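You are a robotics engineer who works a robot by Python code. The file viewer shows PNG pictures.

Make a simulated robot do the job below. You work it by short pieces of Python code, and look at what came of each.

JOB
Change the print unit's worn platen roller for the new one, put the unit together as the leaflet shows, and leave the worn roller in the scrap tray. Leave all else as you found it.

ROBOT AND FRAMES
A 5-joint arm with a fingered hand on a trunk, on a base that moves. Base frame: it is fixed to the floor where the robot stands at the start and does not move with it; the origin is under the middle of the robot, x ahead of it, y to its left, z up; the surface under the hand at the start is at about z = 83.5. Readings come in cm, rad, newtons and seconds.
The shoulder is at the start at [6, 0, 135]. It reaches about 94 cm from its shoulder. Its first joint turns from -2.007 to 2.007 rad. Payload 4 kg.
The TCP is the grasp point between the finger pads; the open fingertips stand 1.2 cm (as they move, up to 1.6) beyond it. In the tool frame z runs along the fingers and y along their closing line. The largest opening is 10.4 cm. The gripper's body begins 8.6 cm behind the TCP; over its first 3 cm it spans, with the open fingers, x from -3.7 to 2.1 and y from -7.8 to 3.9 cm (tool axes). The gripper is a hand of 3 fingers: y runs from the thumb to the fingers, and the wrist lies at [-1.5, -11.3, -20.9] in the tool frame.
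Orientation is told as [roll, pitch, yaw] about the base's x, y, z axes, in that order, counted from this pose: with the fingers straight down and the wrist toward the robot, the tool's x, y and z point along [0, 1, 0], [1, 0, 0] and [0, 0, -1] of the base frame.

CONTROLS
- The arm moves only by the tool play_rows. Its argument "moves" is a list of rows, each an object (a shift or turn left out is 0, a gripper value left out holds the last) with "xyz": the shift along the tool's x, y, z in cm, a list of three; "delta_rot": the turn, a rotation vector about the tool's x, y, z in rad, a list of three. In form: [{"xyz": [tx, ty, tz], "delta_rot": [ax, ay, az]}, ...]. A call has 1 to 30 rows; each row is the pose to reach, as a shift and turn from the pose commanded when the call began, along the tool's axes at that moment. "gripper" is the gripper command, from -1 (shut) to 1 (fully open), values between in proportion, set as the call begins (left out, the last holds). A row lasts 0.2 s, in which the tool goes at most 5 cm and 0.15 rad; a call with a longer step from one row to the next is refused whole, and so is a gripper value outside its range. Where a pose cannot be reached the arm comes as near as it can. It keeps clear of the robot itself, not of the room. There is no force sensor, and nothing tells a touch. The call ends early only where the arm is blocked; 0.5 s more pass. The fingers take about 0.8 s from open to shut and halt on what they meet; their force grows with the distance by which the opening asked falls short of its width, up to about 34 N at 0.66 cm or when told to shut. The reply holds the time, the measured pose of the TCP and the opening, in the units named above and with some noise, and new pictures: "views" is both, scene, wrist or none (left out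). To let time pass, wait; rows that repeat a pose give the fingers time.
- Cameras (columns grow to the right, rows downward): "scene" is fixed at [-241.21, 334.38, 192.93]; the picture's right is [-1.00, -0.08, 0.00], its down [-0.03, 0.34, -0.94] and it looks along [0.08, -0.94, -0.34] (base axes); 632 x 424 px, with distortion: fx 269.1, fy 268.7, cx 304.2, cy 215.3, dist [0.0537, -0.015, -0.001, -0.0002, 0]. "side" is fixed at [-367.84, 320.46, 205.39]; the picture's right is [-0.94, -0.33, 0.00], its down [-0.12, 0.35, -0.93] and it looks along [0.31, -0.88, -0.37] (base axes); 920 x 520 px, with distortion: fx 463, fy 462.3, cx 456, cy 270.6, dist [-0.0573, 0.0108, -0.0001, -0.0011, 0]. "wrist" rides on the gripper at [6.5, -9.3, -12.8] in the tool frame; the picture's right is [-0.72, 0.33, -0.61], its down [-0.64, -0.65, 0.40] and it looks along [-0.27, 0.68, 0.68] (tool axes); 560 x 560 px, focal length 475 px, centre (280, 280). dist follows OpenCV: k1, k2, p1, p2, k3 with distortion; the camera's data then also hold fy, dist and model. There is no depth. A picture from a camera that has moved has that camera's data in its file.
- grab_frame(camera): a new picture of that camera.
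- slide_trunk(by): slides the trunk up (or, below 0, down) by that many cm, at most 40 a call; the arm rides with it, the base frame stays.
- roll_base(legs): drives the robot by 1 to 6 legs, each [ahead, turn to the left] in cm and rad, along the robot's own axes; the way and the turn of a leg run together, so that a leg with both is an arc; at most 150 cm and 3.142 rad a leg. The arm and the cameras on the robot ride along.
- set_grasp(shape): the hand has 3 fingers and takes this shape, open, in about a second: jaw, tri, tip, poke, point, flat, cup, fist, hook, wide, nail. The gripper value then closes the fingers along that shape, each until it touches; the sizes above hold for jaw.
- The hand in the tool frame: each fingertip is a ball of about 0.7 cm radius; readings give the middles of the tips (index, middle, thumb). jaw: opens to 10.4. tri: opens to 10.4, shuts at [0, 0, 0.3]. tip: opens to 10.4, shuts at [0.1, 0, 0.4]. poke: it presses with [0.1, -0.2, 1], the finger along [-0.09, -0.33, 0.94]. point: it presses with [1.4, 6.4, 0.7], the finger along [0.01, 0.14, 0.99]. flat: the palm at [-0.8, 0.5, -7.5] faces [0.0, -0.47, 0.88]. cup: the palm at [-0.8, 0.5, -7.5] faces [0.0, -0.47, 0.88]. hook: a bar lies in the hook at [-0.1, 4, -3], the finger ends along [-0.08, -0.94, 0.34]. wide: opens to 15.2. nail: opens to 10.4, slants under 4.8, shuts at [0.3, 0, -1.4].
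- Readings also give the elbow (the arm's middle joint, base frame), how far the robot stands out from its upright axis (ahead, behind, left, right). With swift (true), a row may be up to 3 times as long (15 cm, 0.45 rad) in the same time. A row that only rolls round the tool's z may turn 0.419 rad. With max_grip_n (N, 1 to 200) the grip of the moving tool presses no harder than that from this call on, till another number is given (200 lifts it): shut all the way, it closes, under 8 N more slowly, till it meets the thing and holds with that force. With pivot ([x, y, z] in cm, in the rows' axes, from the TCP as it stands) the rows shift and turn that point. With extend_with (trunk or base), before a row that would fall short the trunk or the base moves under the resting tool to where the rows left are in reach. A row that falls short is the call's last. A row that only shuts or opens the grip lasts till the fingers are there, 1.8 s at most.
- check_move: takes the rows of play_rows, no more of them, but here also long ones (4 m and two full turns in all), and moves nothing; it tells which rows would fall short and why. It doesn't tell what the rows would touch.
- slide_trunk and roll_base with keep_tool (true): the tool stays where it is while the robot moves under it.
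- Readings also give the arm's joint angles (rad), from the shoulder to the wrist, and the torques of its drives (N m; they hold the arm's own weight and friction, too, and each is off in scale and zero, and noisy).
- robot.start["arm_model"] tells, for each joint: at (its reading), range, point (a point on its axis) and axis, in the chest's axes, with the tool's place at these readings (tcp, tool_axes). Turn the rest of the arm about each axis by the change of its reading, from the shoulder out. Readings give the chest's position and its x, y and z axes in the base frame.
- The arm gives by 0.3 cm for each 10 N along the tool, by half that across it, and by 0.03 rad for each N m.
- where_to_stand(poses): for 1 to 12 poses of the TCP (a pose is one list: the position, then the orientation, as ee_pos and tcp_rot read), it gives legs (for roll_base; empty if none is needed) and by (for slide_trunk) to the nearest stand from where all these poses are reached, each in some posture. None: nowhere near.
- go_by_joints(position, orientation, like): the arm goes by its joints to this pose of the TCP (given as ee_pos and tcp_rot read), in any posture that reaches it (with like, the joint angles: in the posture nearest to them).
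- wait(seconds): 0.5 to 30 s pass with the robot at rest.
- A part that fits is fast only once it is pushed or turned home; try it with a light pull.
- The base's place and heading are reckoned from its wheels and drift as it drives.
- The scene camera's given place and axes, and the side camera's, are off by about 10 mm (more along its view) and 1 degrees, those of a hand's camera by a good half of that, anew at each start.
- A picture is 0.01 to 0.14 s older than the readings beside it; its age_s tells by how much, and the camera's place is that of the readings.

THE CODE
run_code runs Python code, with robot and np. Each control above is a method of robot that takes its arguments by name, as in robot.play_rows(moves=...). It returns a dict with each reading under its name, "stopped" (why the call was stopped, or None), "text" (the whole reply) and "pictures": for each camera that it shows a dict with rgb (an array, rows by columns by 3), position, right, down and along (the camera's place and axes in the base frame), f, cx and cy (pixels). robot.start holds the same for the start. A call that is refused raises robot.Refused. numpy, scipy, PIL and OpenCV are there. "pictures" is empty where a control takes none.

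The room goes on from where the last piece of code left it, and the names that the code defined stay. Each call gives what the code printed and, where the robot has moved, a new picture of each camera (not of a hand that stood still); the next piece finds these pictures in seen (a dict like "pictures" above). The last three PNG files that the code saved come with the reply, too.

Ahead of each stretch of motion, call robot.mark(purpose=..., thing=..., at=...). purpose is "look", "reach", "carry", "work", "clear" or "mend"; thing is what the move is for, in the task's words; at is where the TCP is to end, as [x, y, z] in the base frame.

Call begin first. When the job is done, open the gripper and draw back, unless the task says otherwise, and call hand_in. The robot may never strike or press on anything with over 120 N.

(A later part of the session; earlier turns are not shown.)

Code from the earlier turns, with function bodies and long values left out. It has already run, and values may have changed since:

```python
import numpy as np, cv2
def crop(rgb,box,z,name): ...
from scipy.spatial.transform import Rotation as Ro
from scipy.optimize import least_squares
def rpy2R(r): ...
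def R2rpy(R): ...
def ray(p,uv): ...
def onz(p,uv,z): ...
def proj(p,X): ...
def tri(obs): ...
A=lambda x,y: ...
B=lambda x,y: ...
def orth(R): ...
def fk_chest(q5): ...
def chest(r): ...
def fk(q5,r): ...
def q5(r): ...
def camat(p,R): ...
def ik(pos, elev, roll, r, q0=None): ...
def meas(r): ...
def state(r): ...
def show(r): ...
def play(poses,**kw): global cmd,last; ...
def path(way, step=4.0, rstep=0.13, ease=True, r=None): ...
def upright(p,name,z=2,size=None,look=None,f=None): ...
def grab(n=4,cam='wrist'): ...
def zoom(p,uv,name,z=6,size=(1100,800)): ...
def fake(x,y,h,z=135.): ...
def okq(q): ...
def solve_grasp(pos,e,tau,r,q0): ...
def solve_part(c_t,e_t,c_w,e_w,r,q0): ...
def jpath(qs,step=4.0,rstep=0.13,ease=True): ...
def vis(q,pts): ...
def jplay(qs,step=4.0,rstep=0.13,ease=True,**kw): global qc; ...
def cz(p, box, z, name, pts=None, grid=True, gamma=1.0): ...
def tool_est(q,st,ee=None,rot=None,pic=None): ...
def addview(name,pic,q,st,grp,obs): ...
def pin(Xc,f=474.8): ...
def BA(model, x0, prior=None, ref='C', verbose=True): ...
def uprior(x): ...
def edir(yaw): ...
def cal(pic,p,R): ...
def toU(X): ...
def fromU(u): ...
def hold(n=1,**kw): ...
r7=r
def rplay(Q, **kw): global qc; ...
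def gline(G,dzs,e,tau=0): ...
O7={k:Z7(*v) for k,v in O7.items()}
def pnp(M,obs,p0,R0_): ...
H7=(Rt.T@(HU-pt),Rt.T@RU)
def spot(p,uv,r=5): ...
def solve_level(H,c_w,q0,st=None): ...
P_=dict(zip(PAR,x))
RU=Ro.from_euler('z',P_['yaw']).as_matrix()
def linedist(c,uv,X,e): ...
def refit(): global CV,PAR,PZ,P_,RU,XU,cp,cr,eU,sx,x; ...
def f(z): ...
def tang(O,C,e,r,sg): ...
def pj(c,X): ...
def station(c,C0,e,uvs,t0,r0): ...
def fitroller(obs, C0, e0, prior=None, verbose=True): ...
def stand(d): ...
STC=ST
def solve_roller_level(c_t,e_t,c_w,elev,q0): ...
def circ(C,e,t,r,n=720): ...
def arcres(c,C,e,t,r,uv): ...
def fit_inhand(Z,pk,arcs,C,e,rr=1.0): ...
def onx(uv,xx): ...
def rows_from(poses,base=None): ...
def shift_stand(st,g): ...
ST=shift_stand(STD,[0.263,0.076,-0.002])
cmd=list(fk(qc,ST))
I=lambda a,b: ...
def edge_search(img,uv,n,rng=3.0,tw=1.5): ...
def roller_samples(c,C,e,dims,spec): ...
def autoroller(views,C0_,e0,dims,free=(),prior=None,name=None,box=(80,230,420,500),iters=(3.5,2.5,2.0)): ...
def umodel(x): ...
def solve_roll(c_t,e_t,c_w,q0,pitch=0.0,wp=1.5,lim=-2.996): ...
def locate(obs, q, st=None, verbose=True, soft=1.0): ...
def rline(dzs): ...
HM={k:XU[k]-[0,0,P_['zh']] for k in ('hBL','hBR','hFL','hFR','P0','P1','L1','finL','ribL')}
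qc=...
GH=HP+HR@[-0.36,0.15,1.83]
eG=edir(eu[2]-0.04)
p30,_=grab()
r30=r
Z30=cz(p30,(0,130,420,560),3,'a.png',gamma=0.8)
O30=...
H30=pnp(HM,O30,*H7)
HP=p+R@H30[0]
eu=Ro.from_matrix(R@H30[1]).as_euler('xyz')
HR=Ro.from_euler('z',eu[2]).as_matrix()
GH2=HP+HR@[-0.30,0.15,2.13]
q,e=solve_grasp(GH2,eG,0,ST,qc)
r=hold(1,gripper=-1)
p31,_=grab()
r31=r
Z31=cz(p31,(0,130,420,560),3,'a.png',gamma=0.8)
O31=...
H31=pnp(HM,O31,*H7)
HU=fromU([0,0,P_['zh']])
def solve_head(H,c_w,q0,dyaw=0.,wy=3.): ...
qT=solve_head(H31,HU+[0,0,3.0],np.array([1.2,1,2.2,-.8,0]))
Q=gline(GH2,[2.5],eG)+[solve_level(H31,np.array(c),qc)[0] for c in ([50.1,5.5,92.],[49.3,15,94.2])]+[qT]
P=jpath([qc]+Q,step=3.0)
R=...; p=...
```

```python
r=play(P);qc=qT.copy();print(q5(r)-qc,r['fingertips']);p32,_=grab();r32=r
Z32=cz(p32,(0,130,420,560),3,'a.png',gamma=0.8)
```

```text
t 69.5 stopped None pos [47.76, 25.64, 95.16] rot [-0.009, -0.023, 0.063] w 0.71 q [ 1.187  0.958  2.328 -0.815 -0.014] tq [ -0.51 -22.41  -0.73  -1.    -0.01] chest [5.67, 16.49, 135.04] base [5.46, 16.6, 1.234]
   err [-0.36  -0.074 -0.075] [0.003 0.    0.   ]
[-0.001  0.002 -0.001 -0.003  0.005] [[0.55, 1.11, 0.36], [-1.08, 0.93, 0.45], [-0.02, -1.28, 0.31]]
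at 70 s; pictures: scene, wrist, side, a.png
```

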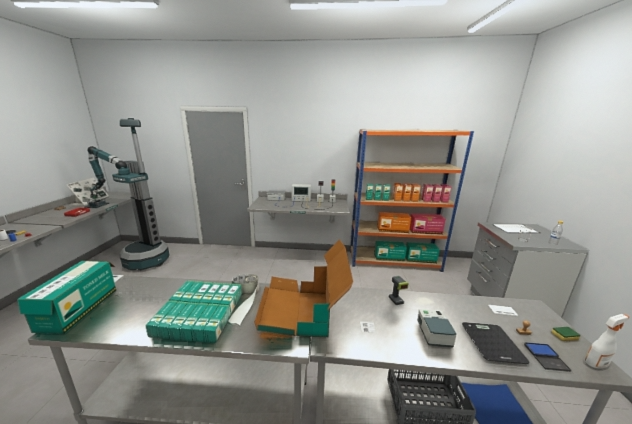

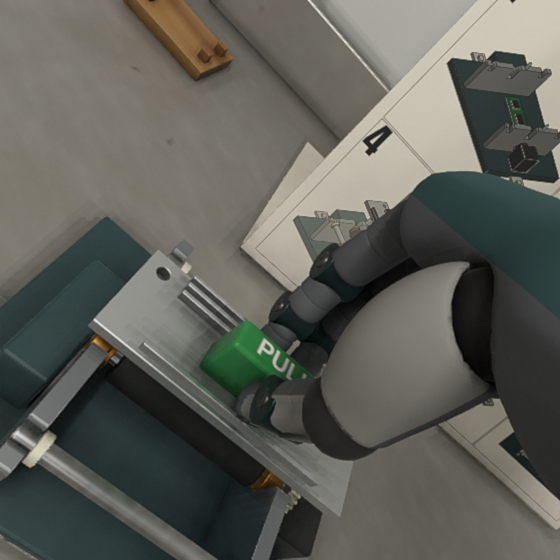

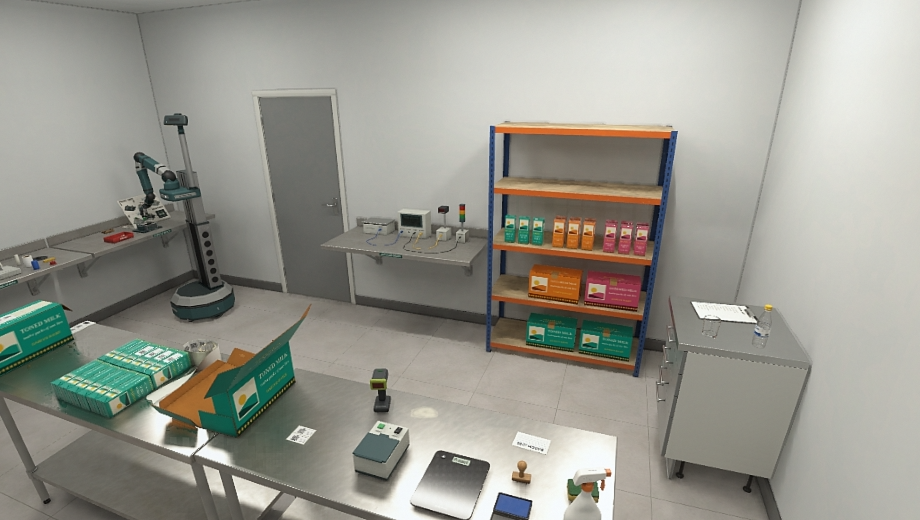

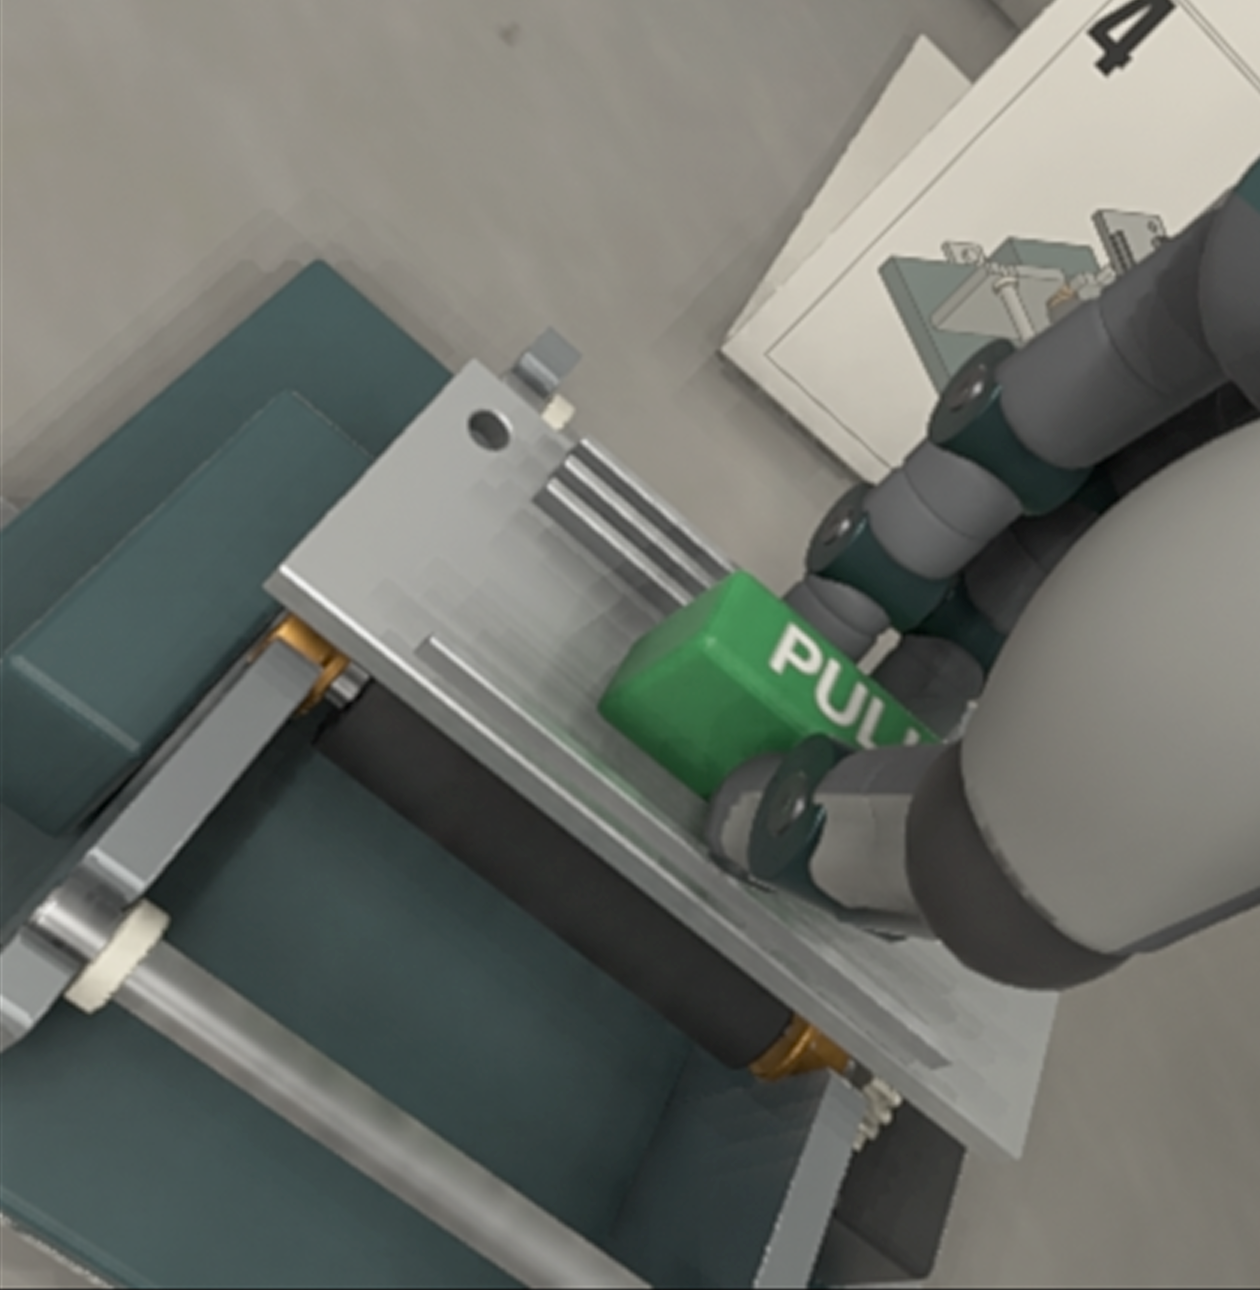

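```python
OU32={k:Z32(*v) for k,v in dict(bBL=(320,257),cFL=(117,956),leaf=(721,348),box=(17,661),postL=(551,325),sLFo=(273,638),sLFi=(322,673),sRFi=(835,1073),sRFo=(870,1096)).items()}
O32={k:Z32(*v) for k,v in dict(hBL=(473,357),hFL=(277,570),hFR=(1021,1151),P0=(769,668),P1=(792,623),hole=(489,429),finL=(551,483),ribL=(431,638)).items()}
def headrel(OU,OH,r,H0):
    p,R=locate(OU,q5(r));H=pnp(HM,OH,*H0);print(' tool vs cmd',p-cmd[0],Ro.from_matrix(R@cmd[1].T).as_rotvec())
    c=toU(p+R@H[0]);M=RU.T@R@H[1];print(' head centre',c-[0,0,P_['zh']],'rot',Ro.from_matrix(M).as_rotvec())
    for sg in (1,-1):
        h=np.array([1.36,5.41*sg,-0.6]);print('  hole',sg,'offset from seated',c+M@h-h-[0,0,P_['zh']])
    return (p,R),H
T32,H32=headrel(OU32,O32,r32,H31)
print('reference, seated at first grasp');_c=cmd;T_,H_=headrel({k:v for k,v in O7.items() if k in ('bBL','cFL','leaf','box','postL','cBL')},{k:v for k,v in O7.items() if k in HM},r7,H7) if False else (None,None)
p,R=locate({k:v for k,v in O7.items() if k in ('bBL','cFL','leaf','box','postL','cBL')},q5(r7),STC);H=pnp(HM,O7,*H7);print(toU(p+R@H[0])-[0,0,P_['zh']],Ro.from_matrix(RU.T@R@H[1]).as_rotvec())
```

```text
shift [-0.294  0.085 -0.013  0.002  0.001  0.   ] res {'bBL': [-0.2, 0.1], 'cFL': [0.7, 0.2], 'leaf': [0.1, -0.3], 'box': [-0.7, -0.7], 'postL': [-0.1, 0.1], 'sLFo': [2.0, 0.3], 'sLFi': [-0.2, -0.4], 'sRFi': [0.1, -0.1], 'sRFo': [-0.5, 0.9]}
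  res {'hBL': [-0.2, -0.5], 'hFL': [0.7, -0.6], 'hFR': [0.2, 0.2], 'P0': [-0.0, -0.4], 'P1': [-0.8, 0.2], 'hole': [-0.4, -0.6], 'finL': [0.0, 0.5], 'ribL': [0.3, 1.1]} sd [0.01  0.019 0.027 0.006 0.004 0.002]
 tool vs cmd [-0.246  0.155 -0.055] [ 0.005 -0.001 -0.002]
 head centre [-0.201  0.249  2.934] rot [-0.009  0.021  0.001]
  hole 1 offset from seated [-0.217  0.244  2.856]
  hole -1 offset from seated [-0.211  0.245  2.955]
reference, seated at first grasp
 shift [ 0.048 -0.025  0.018 -0.    -0.    -0.   ] res {'bBL': [0.0, -0.1], 'cBL': [-0.3, -0.2], 'cFL': [0.0, 0.0], 'leaf': [0.2, 0.2], 'box': [0.1, 0.1], 'postL': [0.0, -0.0]}
  res {'hBL': [-0.1, -0.2], 'hFL': [0.2, 0.2], 'hFR': [-0.1, 0.2], 'P0': [0.1, -0.1], 'P1': [-0.3, -0.2], 'finL': [-0.0, -0.1], 'ribL': [0.1, 0.2]} sd [0.011 0.019 0.029 0.007 0.004 0.002]
[ 0.033  0.006 -0.009] [-0.002 -0.007  0.004]
at 70 s; pictures: none, as the robot has not moved
```

```python
def corrected(T,H,dz,aim=np.zeros(3),dyaw=0.):
    # command that brings the head to the seat + dz, given the measured tool pose T for the present command
    dp=T[0]-cmd[0];dR=T[1]@cmd[1].T
    Rt=Ro.from_euler('z',P_['yaw']+dyaw).as_matrix();tg=HU+RU@aim+[0,0,dz]
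    def f(q):
        p,R=fk(q,ST);p=p+dp;R=dR@R;e=Ro.from_matrix(Rt.T@R@H[1]).as_rotvec();return np.r_[10*(p+R@H[0]-tg),30*e*[1,1,3]]
    o=least_squares(f,qc);print(' q',o.x,'res',o.fun[3:]/30/[1,1,3]);return o.x
qn=corrected(T32,H32,1.45,aim=np.array([0.02,0,0]),dyaw=0.002)
qm=corrected(T32,H32,2.1,aim=np.array([0.02,0,0]),dyaw=0.002)
r=rplay([qm,qn]);p33,_=grab();r33=r
Z33=cz(p33,(0,130,420,560),3,'a.png',gamma=0.8)
```

```text
q [ 1.194  1.015  2.303 -0.867 -0.026] res [-0.014 -0.    -0.001]
 q [ 1.194  0.993  2.316 -0.858 -0.026] res [-0.014 -0.    -0.001]
t 71.1 stopped None pos [47.93, 25.52, 93.69] rot [-0.015, -0.044, 0.064] w 0.7 q [ 1.194  1.014  2.304 -0.866 -0.024] tq [  0.04 -23.9   -0.41  -0.89  -0.02] chest [5.67, 16.49, 135.04] base [5.46, 16.6, 1.234]
   err [-0.373  0.041 -0.05 ] [0.002 0.    0.   ]
   dq [ 0.    -0.001  0.001  0.001  0.002] fk-cmd [ 0.004 -0.008  0.036] tips [[0.55, 1.11, 0.36], [-1.08, 0.93, 0.45], [0.08, -1.26, 0.3]]
at 71 s; pictures: scene, wrist, side, a.png
```

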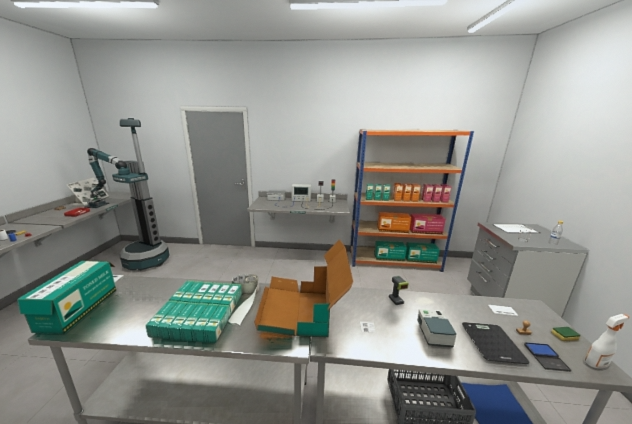

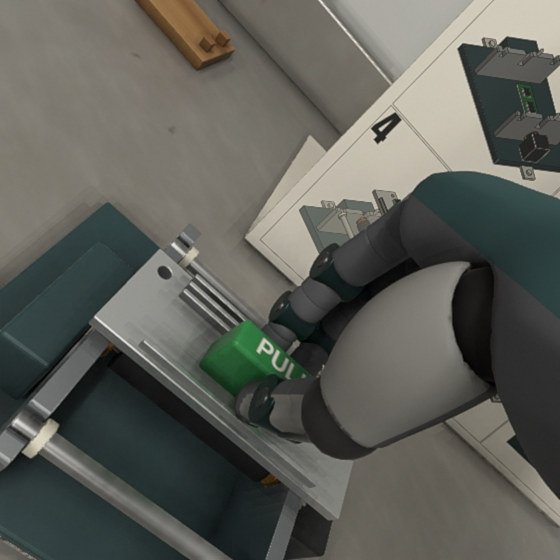

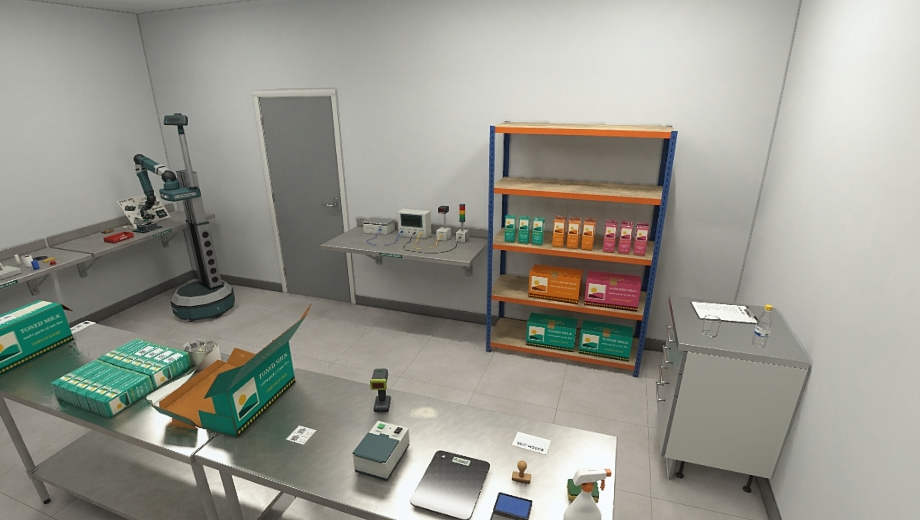

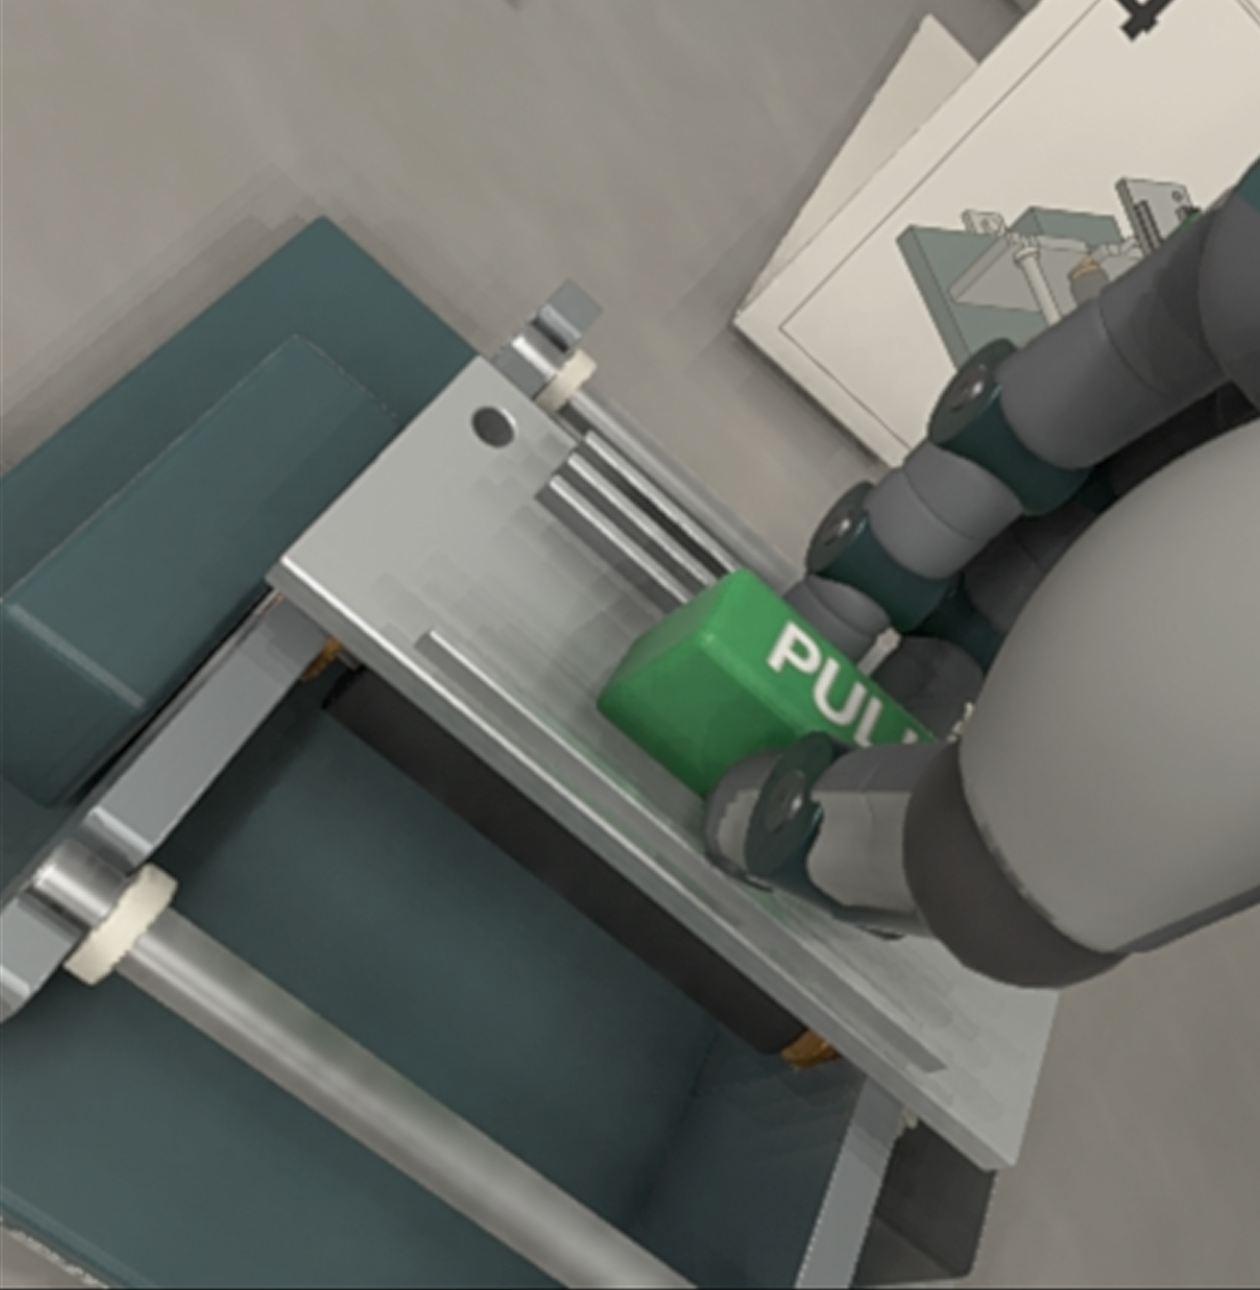

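```python
OU33={k:Z33(*v) for k,v in dict(bBL=(324,214),cFL=(121,923),cBL=(564,381),leaf=(733,320),box=(12,608),postL=(570,278)).items()}
O33={k:Z33(*v) for k,v in dict(hBL=(479,353),hFL=(280,561),hFR=(1016,1159),P0=(768,666),P1=(792,622),hole=(494,426),finL=(554,480),ribL=(431,633)).items()}
T33,H33=headrel(OU33,O33,r33,H32)
```

```text
shift [-0.339  0.093 -0.06   0.     0.002  0.001] res {'bBL': [-0.2, 0.1], 'cFL': [0.6, 0.2], 'cBL': [-0.7, 0.6], 'leaf': [0.1, 0.0], 'box': [-0.4, -0.6], 'postL': [0.2, -0.2]}
  res {'hBL': [-0.1, -0.2], 'hFL': [0.4, -0.5], 'hFR': [0.3, 0.1], 'P0': [0.0, -0.2], 'P1': [-0.7, 0.3], 'hole': [-0.4, -0.7], 'finL': [0.1, 0.5], 'ribL': [0.4, 0.6]} sd [0.01  0.019 0.027 0.006 0.004 0.002]
 tool vs cmd [-0.335  0.085 -0.024] [ 0.002  0.002 -0.001]
 head centre [-0.095 -0.064  1.489] rot [-0.016  0.001 -0.017]
  hole 1 offset from seated [-0.004 -0.099  1.401]
  hole -1 offset from seated [-0.188 -0.096  1.576]
at 71 s; pictures: none, as the robot has not moved
```

```python
aim=np.array([0.02,-0.015,0])
qn=corrected(T33,H33,1.38,aim=aim,dyaw=0.002)
r=rplay([qn]);p34,_=grab();r34=r
Z34=cz(p34,(0,130,420,560),3,'a.png',gamma=0.8)
```

```text
q [ 1.19   1.018  2.298 -0.865 -0.044] res [-0.027 -0.    -0.002]
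t 71.8 stopped None pos [48.09, 25.45, 93.56] rot [-0.028, -0.041, 0.084] w 0.7 q [ 1.19   1.019  2.297 -0.864 -0.042] tq [ -0.11 -22.91  -0.56  -1.01  -0.04] chest [5.67, 16.49, 135.04] base [5.46, 16.6, 1.234]
   err [-0.325 -0.1   -0.07 ] [-0.     0.003  0.003]
   dq [-0.     0.001 -0.001  0.001  0.002] fk-cmd [ 0.007  0.025 -0.03 ] tips [[0.55, 1.11, 0.36], [-1.08, 0.93, 0.45], [0.08, -1.26, 0.3]]
at 72 s; pictures: scene, wrist, side, a.png
```

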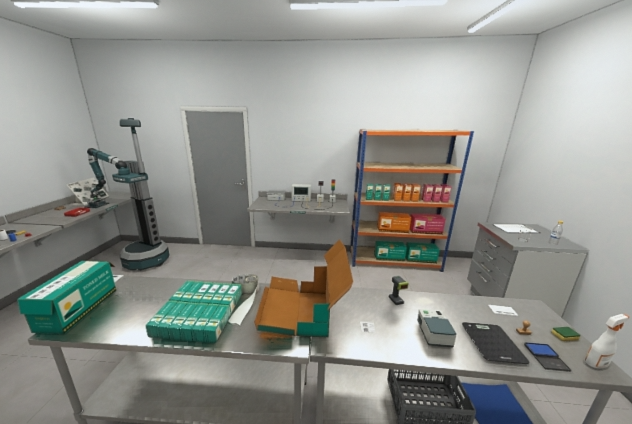

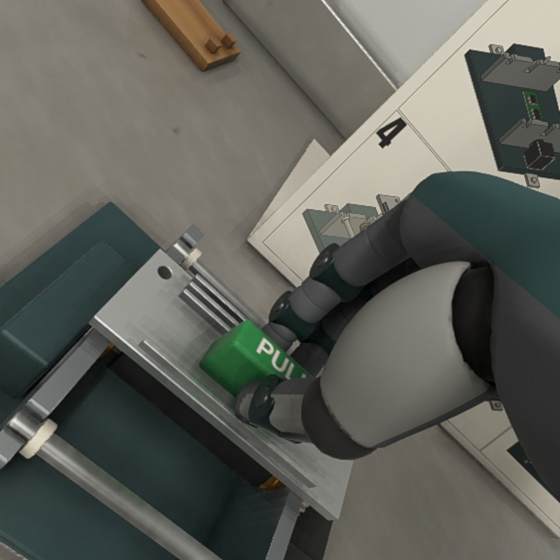

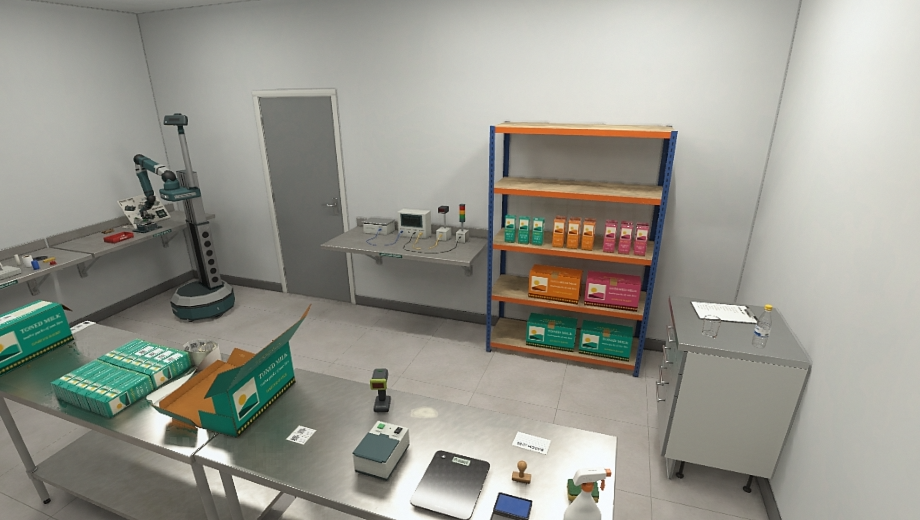

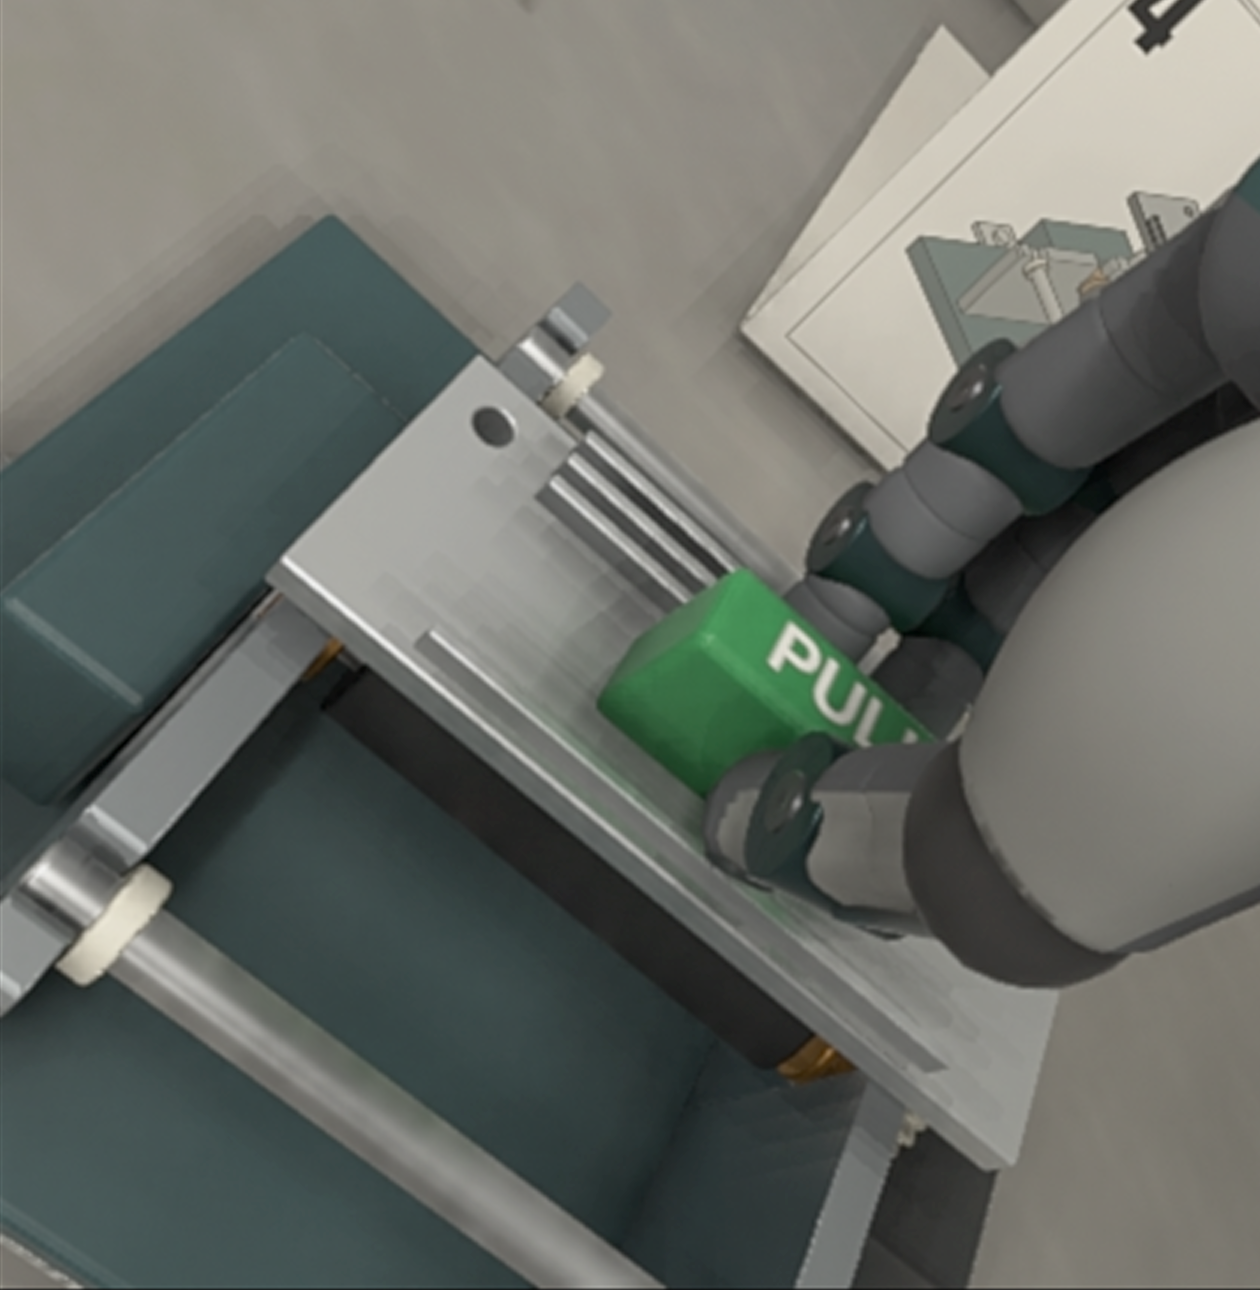

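```python
OU34={k:Z34(*v) for k,v in dict(bBL=(330,212),cFL=(114,925),cBL=(573,385),leaf=(741,327),box=(12,602),postL=(579,281)).items()}
T34,H34=headrel(OU34,O33,r34,H33)
p,R=T34;c=toU(p+R@H34[0]);M=RU.T@R@H34[1]
errs=[(c+M@h-h)[:2]-[0.02,0] for h in (np.array([1.36,5.41,-.6]),np.array([1.36,-5.41,-.6]))];print(errs)
if np.abs(errs).max()<0.1:
    pc,Rc=cmd;sh=RU@np.r_[-0.7*np.mean(errs,0),0]
    def hline(dzs):
        Q=[];q=qc
        for dz in dzs:
            def f(qq):
                p,R=fk(qq,ST);return np.r_[10*(p-pc-sh-[0,0,dz]),100*Ro.from_matrix(R@Rc.T).as_rotvec()]
            q=least_squares(f,q).x;Q.append(q)
        return Q
    robot.mark(purpose='work',thing='print head: press it home on its pins',at=(pc+[0,0,-1.5]).tolist())
    r=rplay(hline([-0.2,-0.45,-0.7,-0.9]));p35,_=grab();r35=r
    Z35=cz(p35,(0,130,420,560),3,'a.png',gamma=0.8)
```

```text
shift [-0.254  0.062 -0.035 -0.     0.001 -0.   ] res {'bBL': [0.6, 0.1], 'cFL': [0.5, 0.2], 'cBL': [-1.3, 0.4], 'leaf': [-0.2, 0.0], 'box': [-1.0, -0.4], 'postL': [0.3, -0.2]}
  res {'hBL': [-0.1, -0.2], 'hFL': [0.4, -0.5], 'hFR': [0.3, 0.1], 'P0': [0.0, -0.2], 'P1': [-0.7, 0.3], 'hole': [-0.4, -0.7], 'finL': [0.1, 0.5], 'ribL': [0.4, 0.6]} sd [0.01  0.019 0.027 0.006 0.004 0.002]
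 tool vs cmd [-0.247  0.087 -0.065] [ 0.001  0.002 -0.001]
 head centre [ 0.109 -0.012  1.339] rot [-0.028 -0.001 -0.   ]
  hole 1 offset from seated [ 0.111 -0.031  1.19 ]
  hole -1 offset from seated [ 0.107 -0.027  1.491]
[array([ 0.091, -0.031]), array([ 0.087, -0.027])]
t 72.9 stopped None pos [48.03, 25.48, 92.87] rot [-0.025, -0.043, 0.081] w 0.7 q [ 1.19   1.045  2.285 -0.878 -0.042] tq [ -0.42 -23.18  -0.91  -0.93  -0.03] chest [5.67, 16.49, 135.04] base [5.46, 16.6, 1.234]
   err [-0.322 -0.088  0.14 ] [0.003 0.002 0.   ]
   dq [ 0.    -0.004  0.003  0.001  0.002] fk-cmd [-0.058  0.     0.101] tips [[0.55, 1.11, 0.36], [-1.08, 0.93, 0.45], [0.08, -1.26, 0.3]]
at 73 s; pictures: scene, wrist, side, a.png
```

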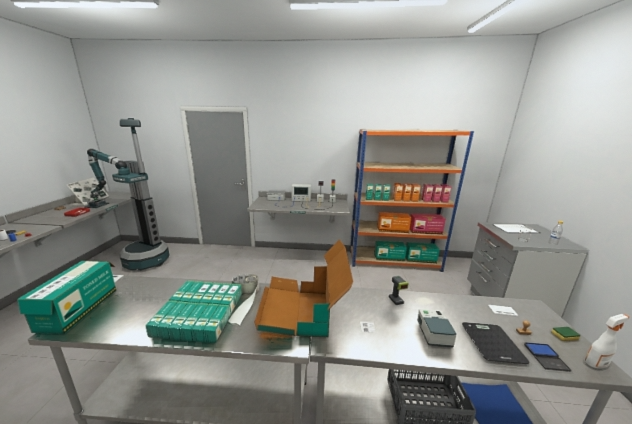

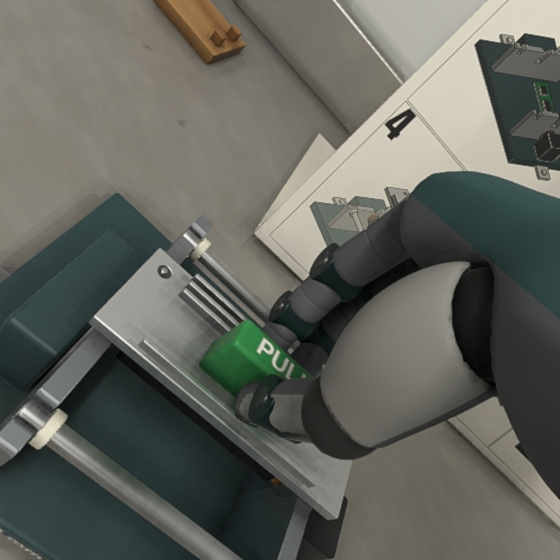

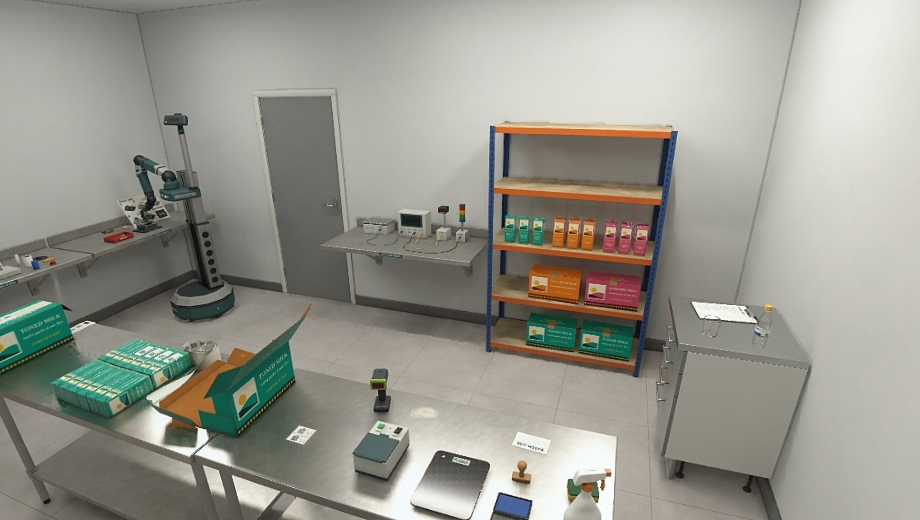

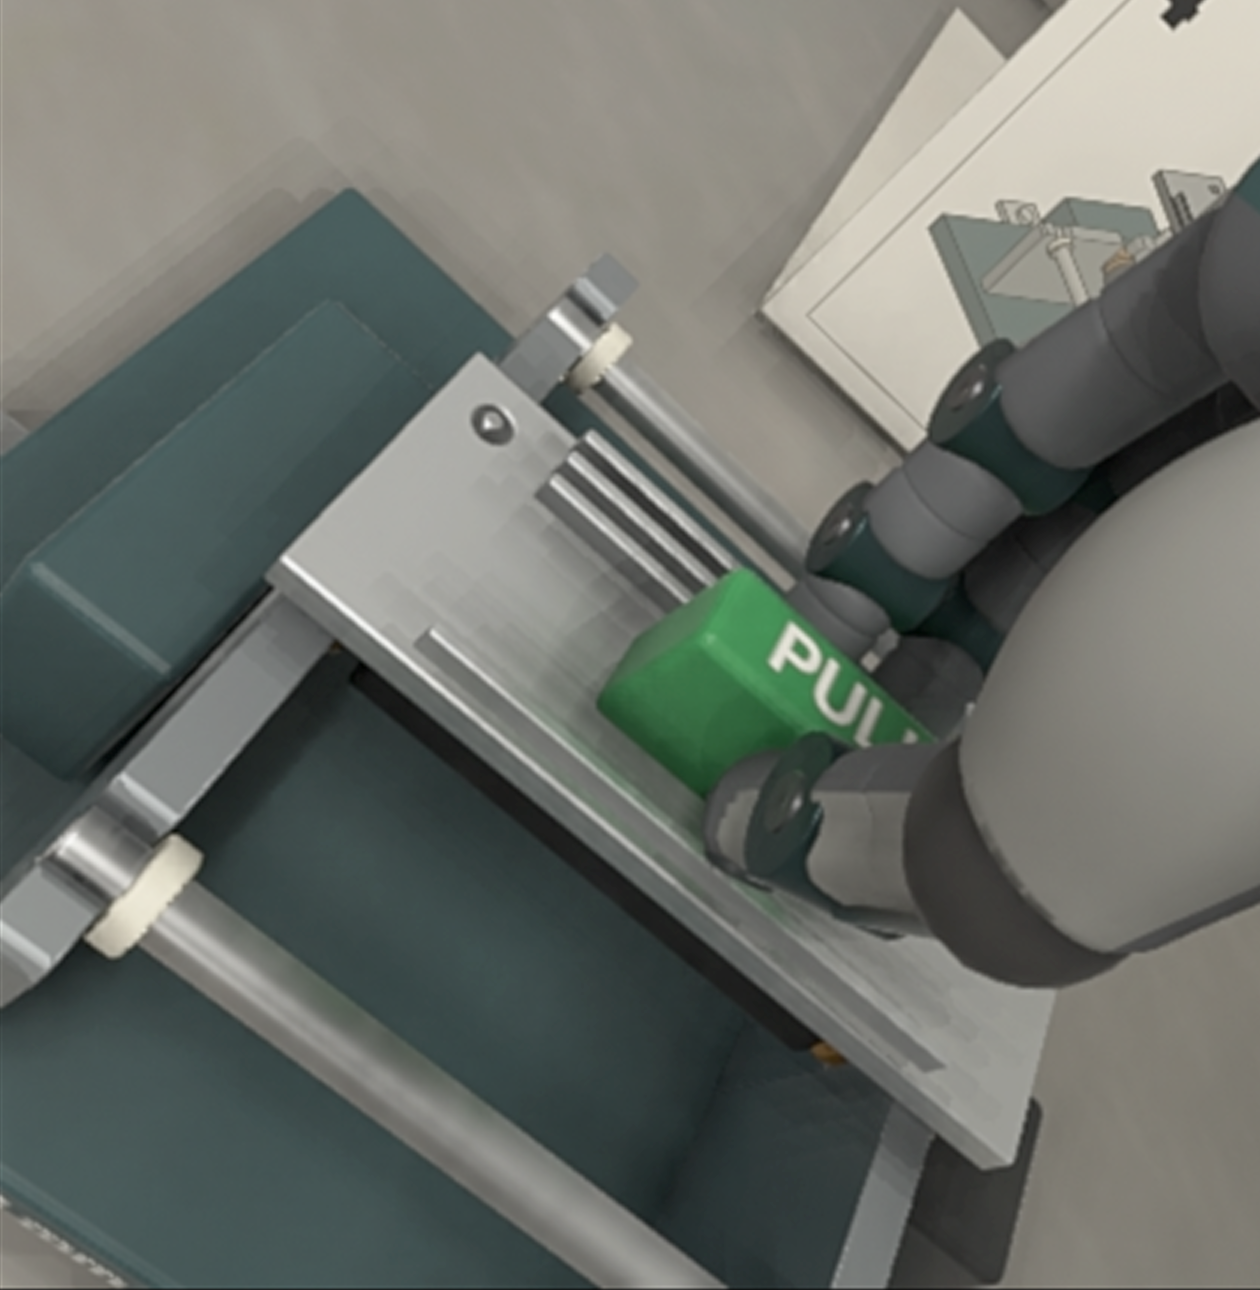

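```python
r=rplay(hline([-1.15,-1.4,-1.65,-1.85]));p36,_=grab();r36=r
Z36=cz(p36,(0,130,420,560),3,'a.png',gamma=0.8)
```

```text
t 73.8 stopped None pos [47.85, 25.49, 92.18] rot [-0.024, -0.047, 0.081] w 0.7 q [ 1.19   1.072  2.267 -0.888 -0.04 ] tq [ -0.17 -17.34  -0.28   0.39  -0.06] chest [5.6, 16.42, 135.01] base [5.46, 16.6, 1.234]
   err [-0.502 -0.078  0.4  ] [ 0.004 -0.002  0.   ]
   dq [ 0.    -0.008  0.005  0.003  0.004] fk-cmd [0.005 0.01  0.245] tips [[0.59, 0.99, 0.38], [-1.08, 0.93, 0.45], [0.08, -1.26, 0.3]]
at 74 s; pictures: scene, wrist, side, a.png
```

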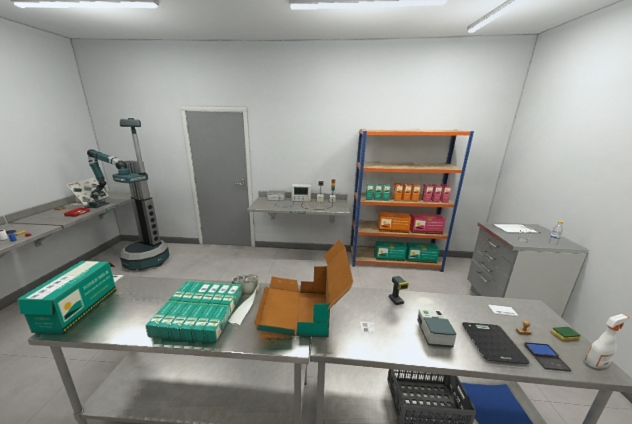

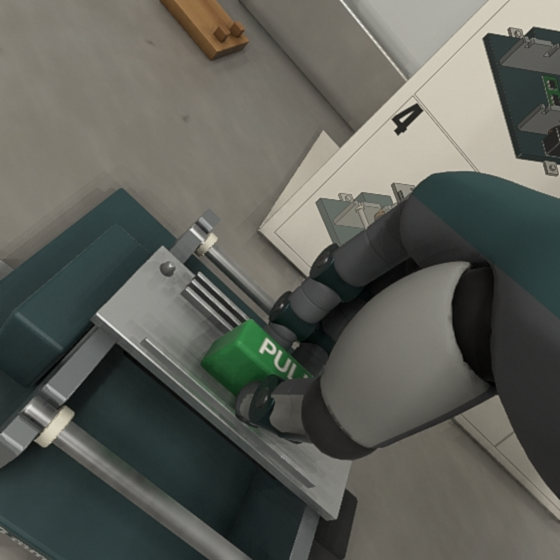

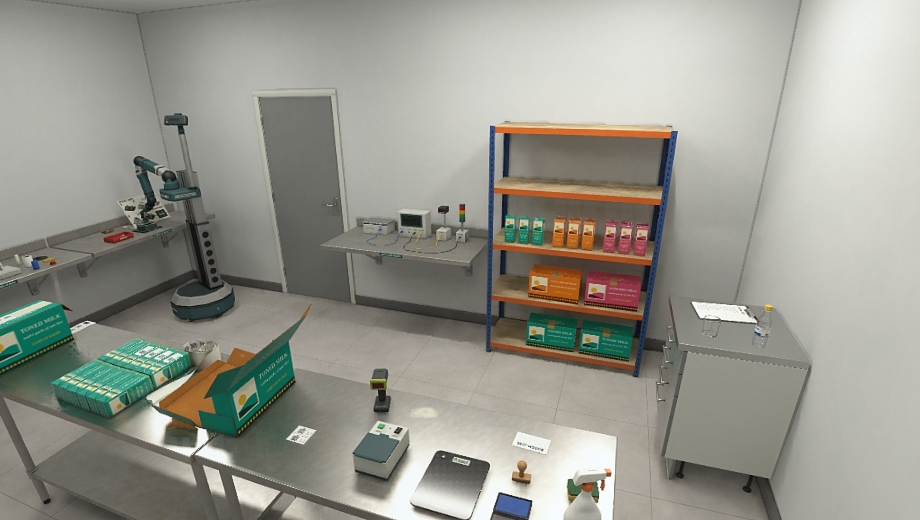

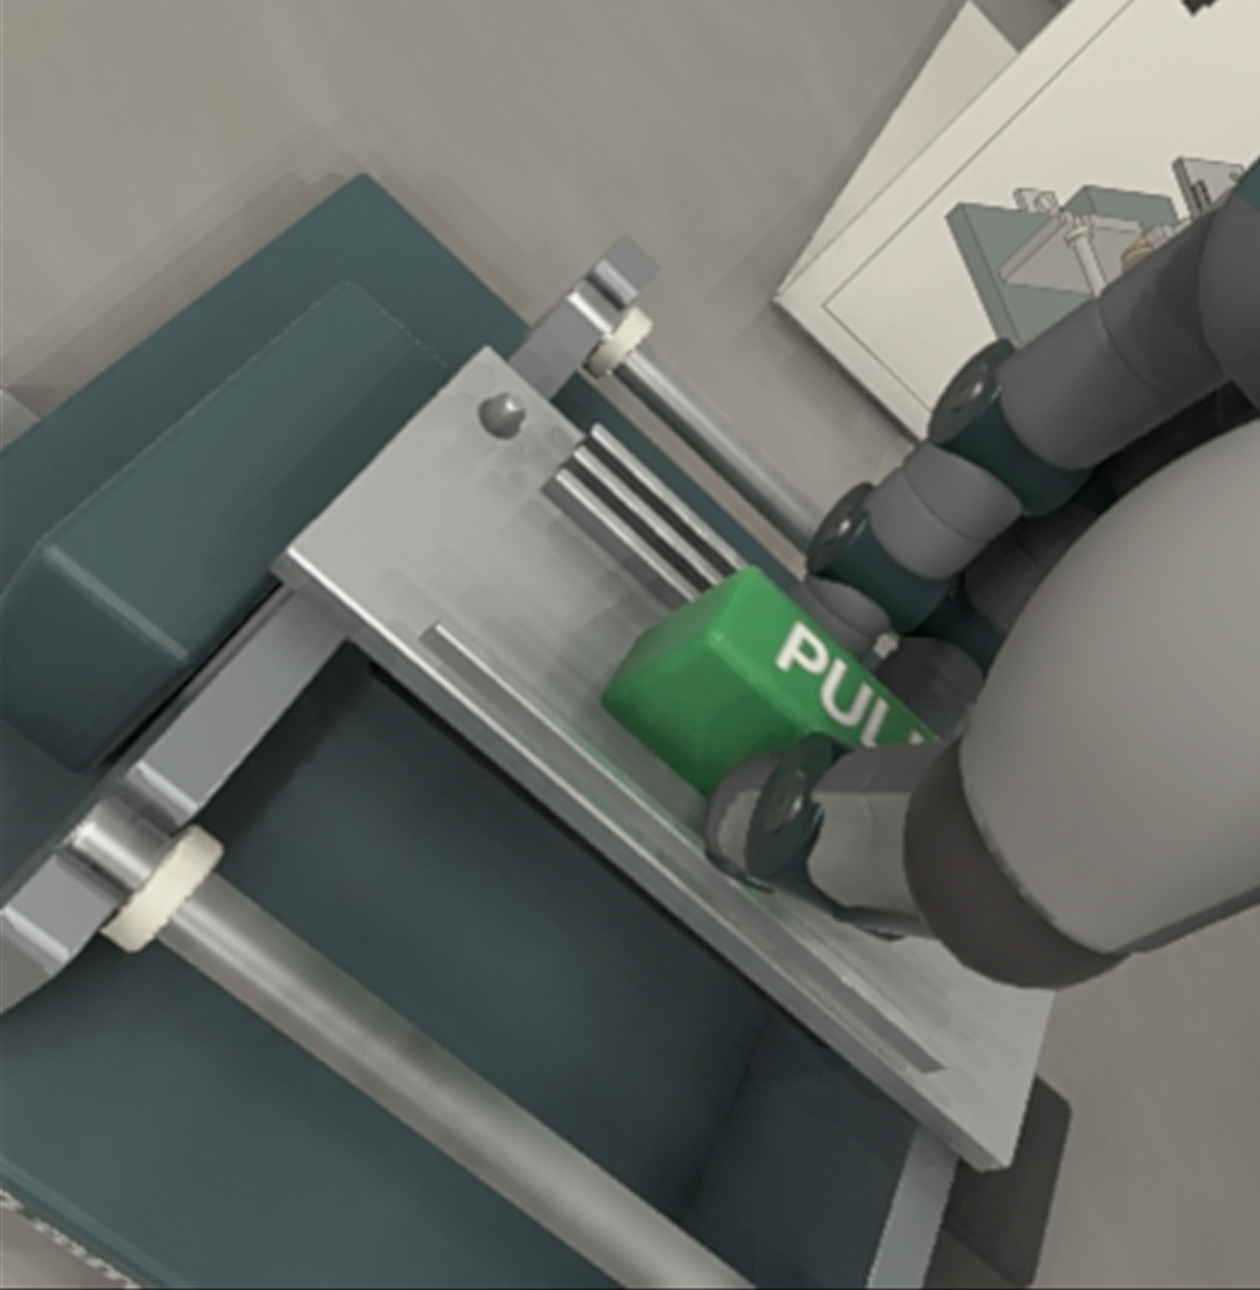

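```python
OU36={k:Z36(*v) for k,v in dict(bBL=(363,171),cFL=(163,889),cBL=(619,342),leaf=(773,299),box=(48,549),postL=(627,233),pinL=(509,404)).items()}
O36={k:Z36(*v) for k,v in dict(hBL=(487,344),hFL=(287,548),hFR=(1013,1160),P0=(777,667),P1=(801,622),finL=(561,473),ribL=(437,625)).items()}
T36,H36=headrel(OU36,O36,r36,H34)
```

```text
shift [-0.274  0.04   0.083  0.    -0.003  0.001] res {'bBL': [0.1, -0.1], 'cFL': [0.0, 0.1], 'cBL': [-0.9, 0.1], 'leaf': [0.7, -0.4], 'box': [-0.3, -0.0], 'postL': [-0.2, 0.1], 'pinL': [0.9, 0.0]}
  res {'hBL': [-0.1, -0.8], 'hFL': [0.1, 0.2], 'hFR': [-0.2, 0.4], 'P0': [0.0, -0.9], 'P1': [-0.7, -0.1], 'finL': [0.4, 0.3], 'ribL': [0.5, 0.8]} sd [0.011 0.02  0.028 0.007 0.004 0.003]
 tool vs cmd [-0.269  0.05   0.327] [ 0.002 -0.003 -0.002]
 head centre [0.006 0.006 0.011] rot [-0.001 -0.008 -0.003]
  hole 1 offset from seated [0.028 0.001 0.015]
  hole -1 offset from seated [-0.007  0.001  0.028]
at 74 s; pictures: none, as the robot has not moved
```

```python
robot.mark(purpose='work',thing='print head: try it with a light pull',at=(pc+[0,0,-1.3]).tolist())
r=rplay(hline([-1.55,-1.27]));p37,_=grab();r37=r
Z37=cz(p37,(0,130,420,560),3,'a.png',gamma=0.8)
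```

```text
t 74.4 stopped None pos [47.88, 25.66, 92.25] rot [-0.023, -0.045, 0.081] w 0.68 q [ 1.189  1.065  2.272 -0.887 -0.04 ] tq [ -2.39 -24.03  -0.58  -0.85   0.06] chest [5.61, 16.37, 135.04] base [5.46, 16.6, 1.234]
   err [-0.472  0.092 -0.11 ] [ 0.005 -0.     0.   ]
   dq [-0.001  0.004 -0.002 -0.003  0.004] fk-cmd [ 0.002  0.051 -0.109] tips [[0.52, 1.02, 0.37], [-1.08, 0.93, 0.45], [0.08, -1.26, 0.3]]
at 74 s; pictures: scene, wrist, side, a.png
```

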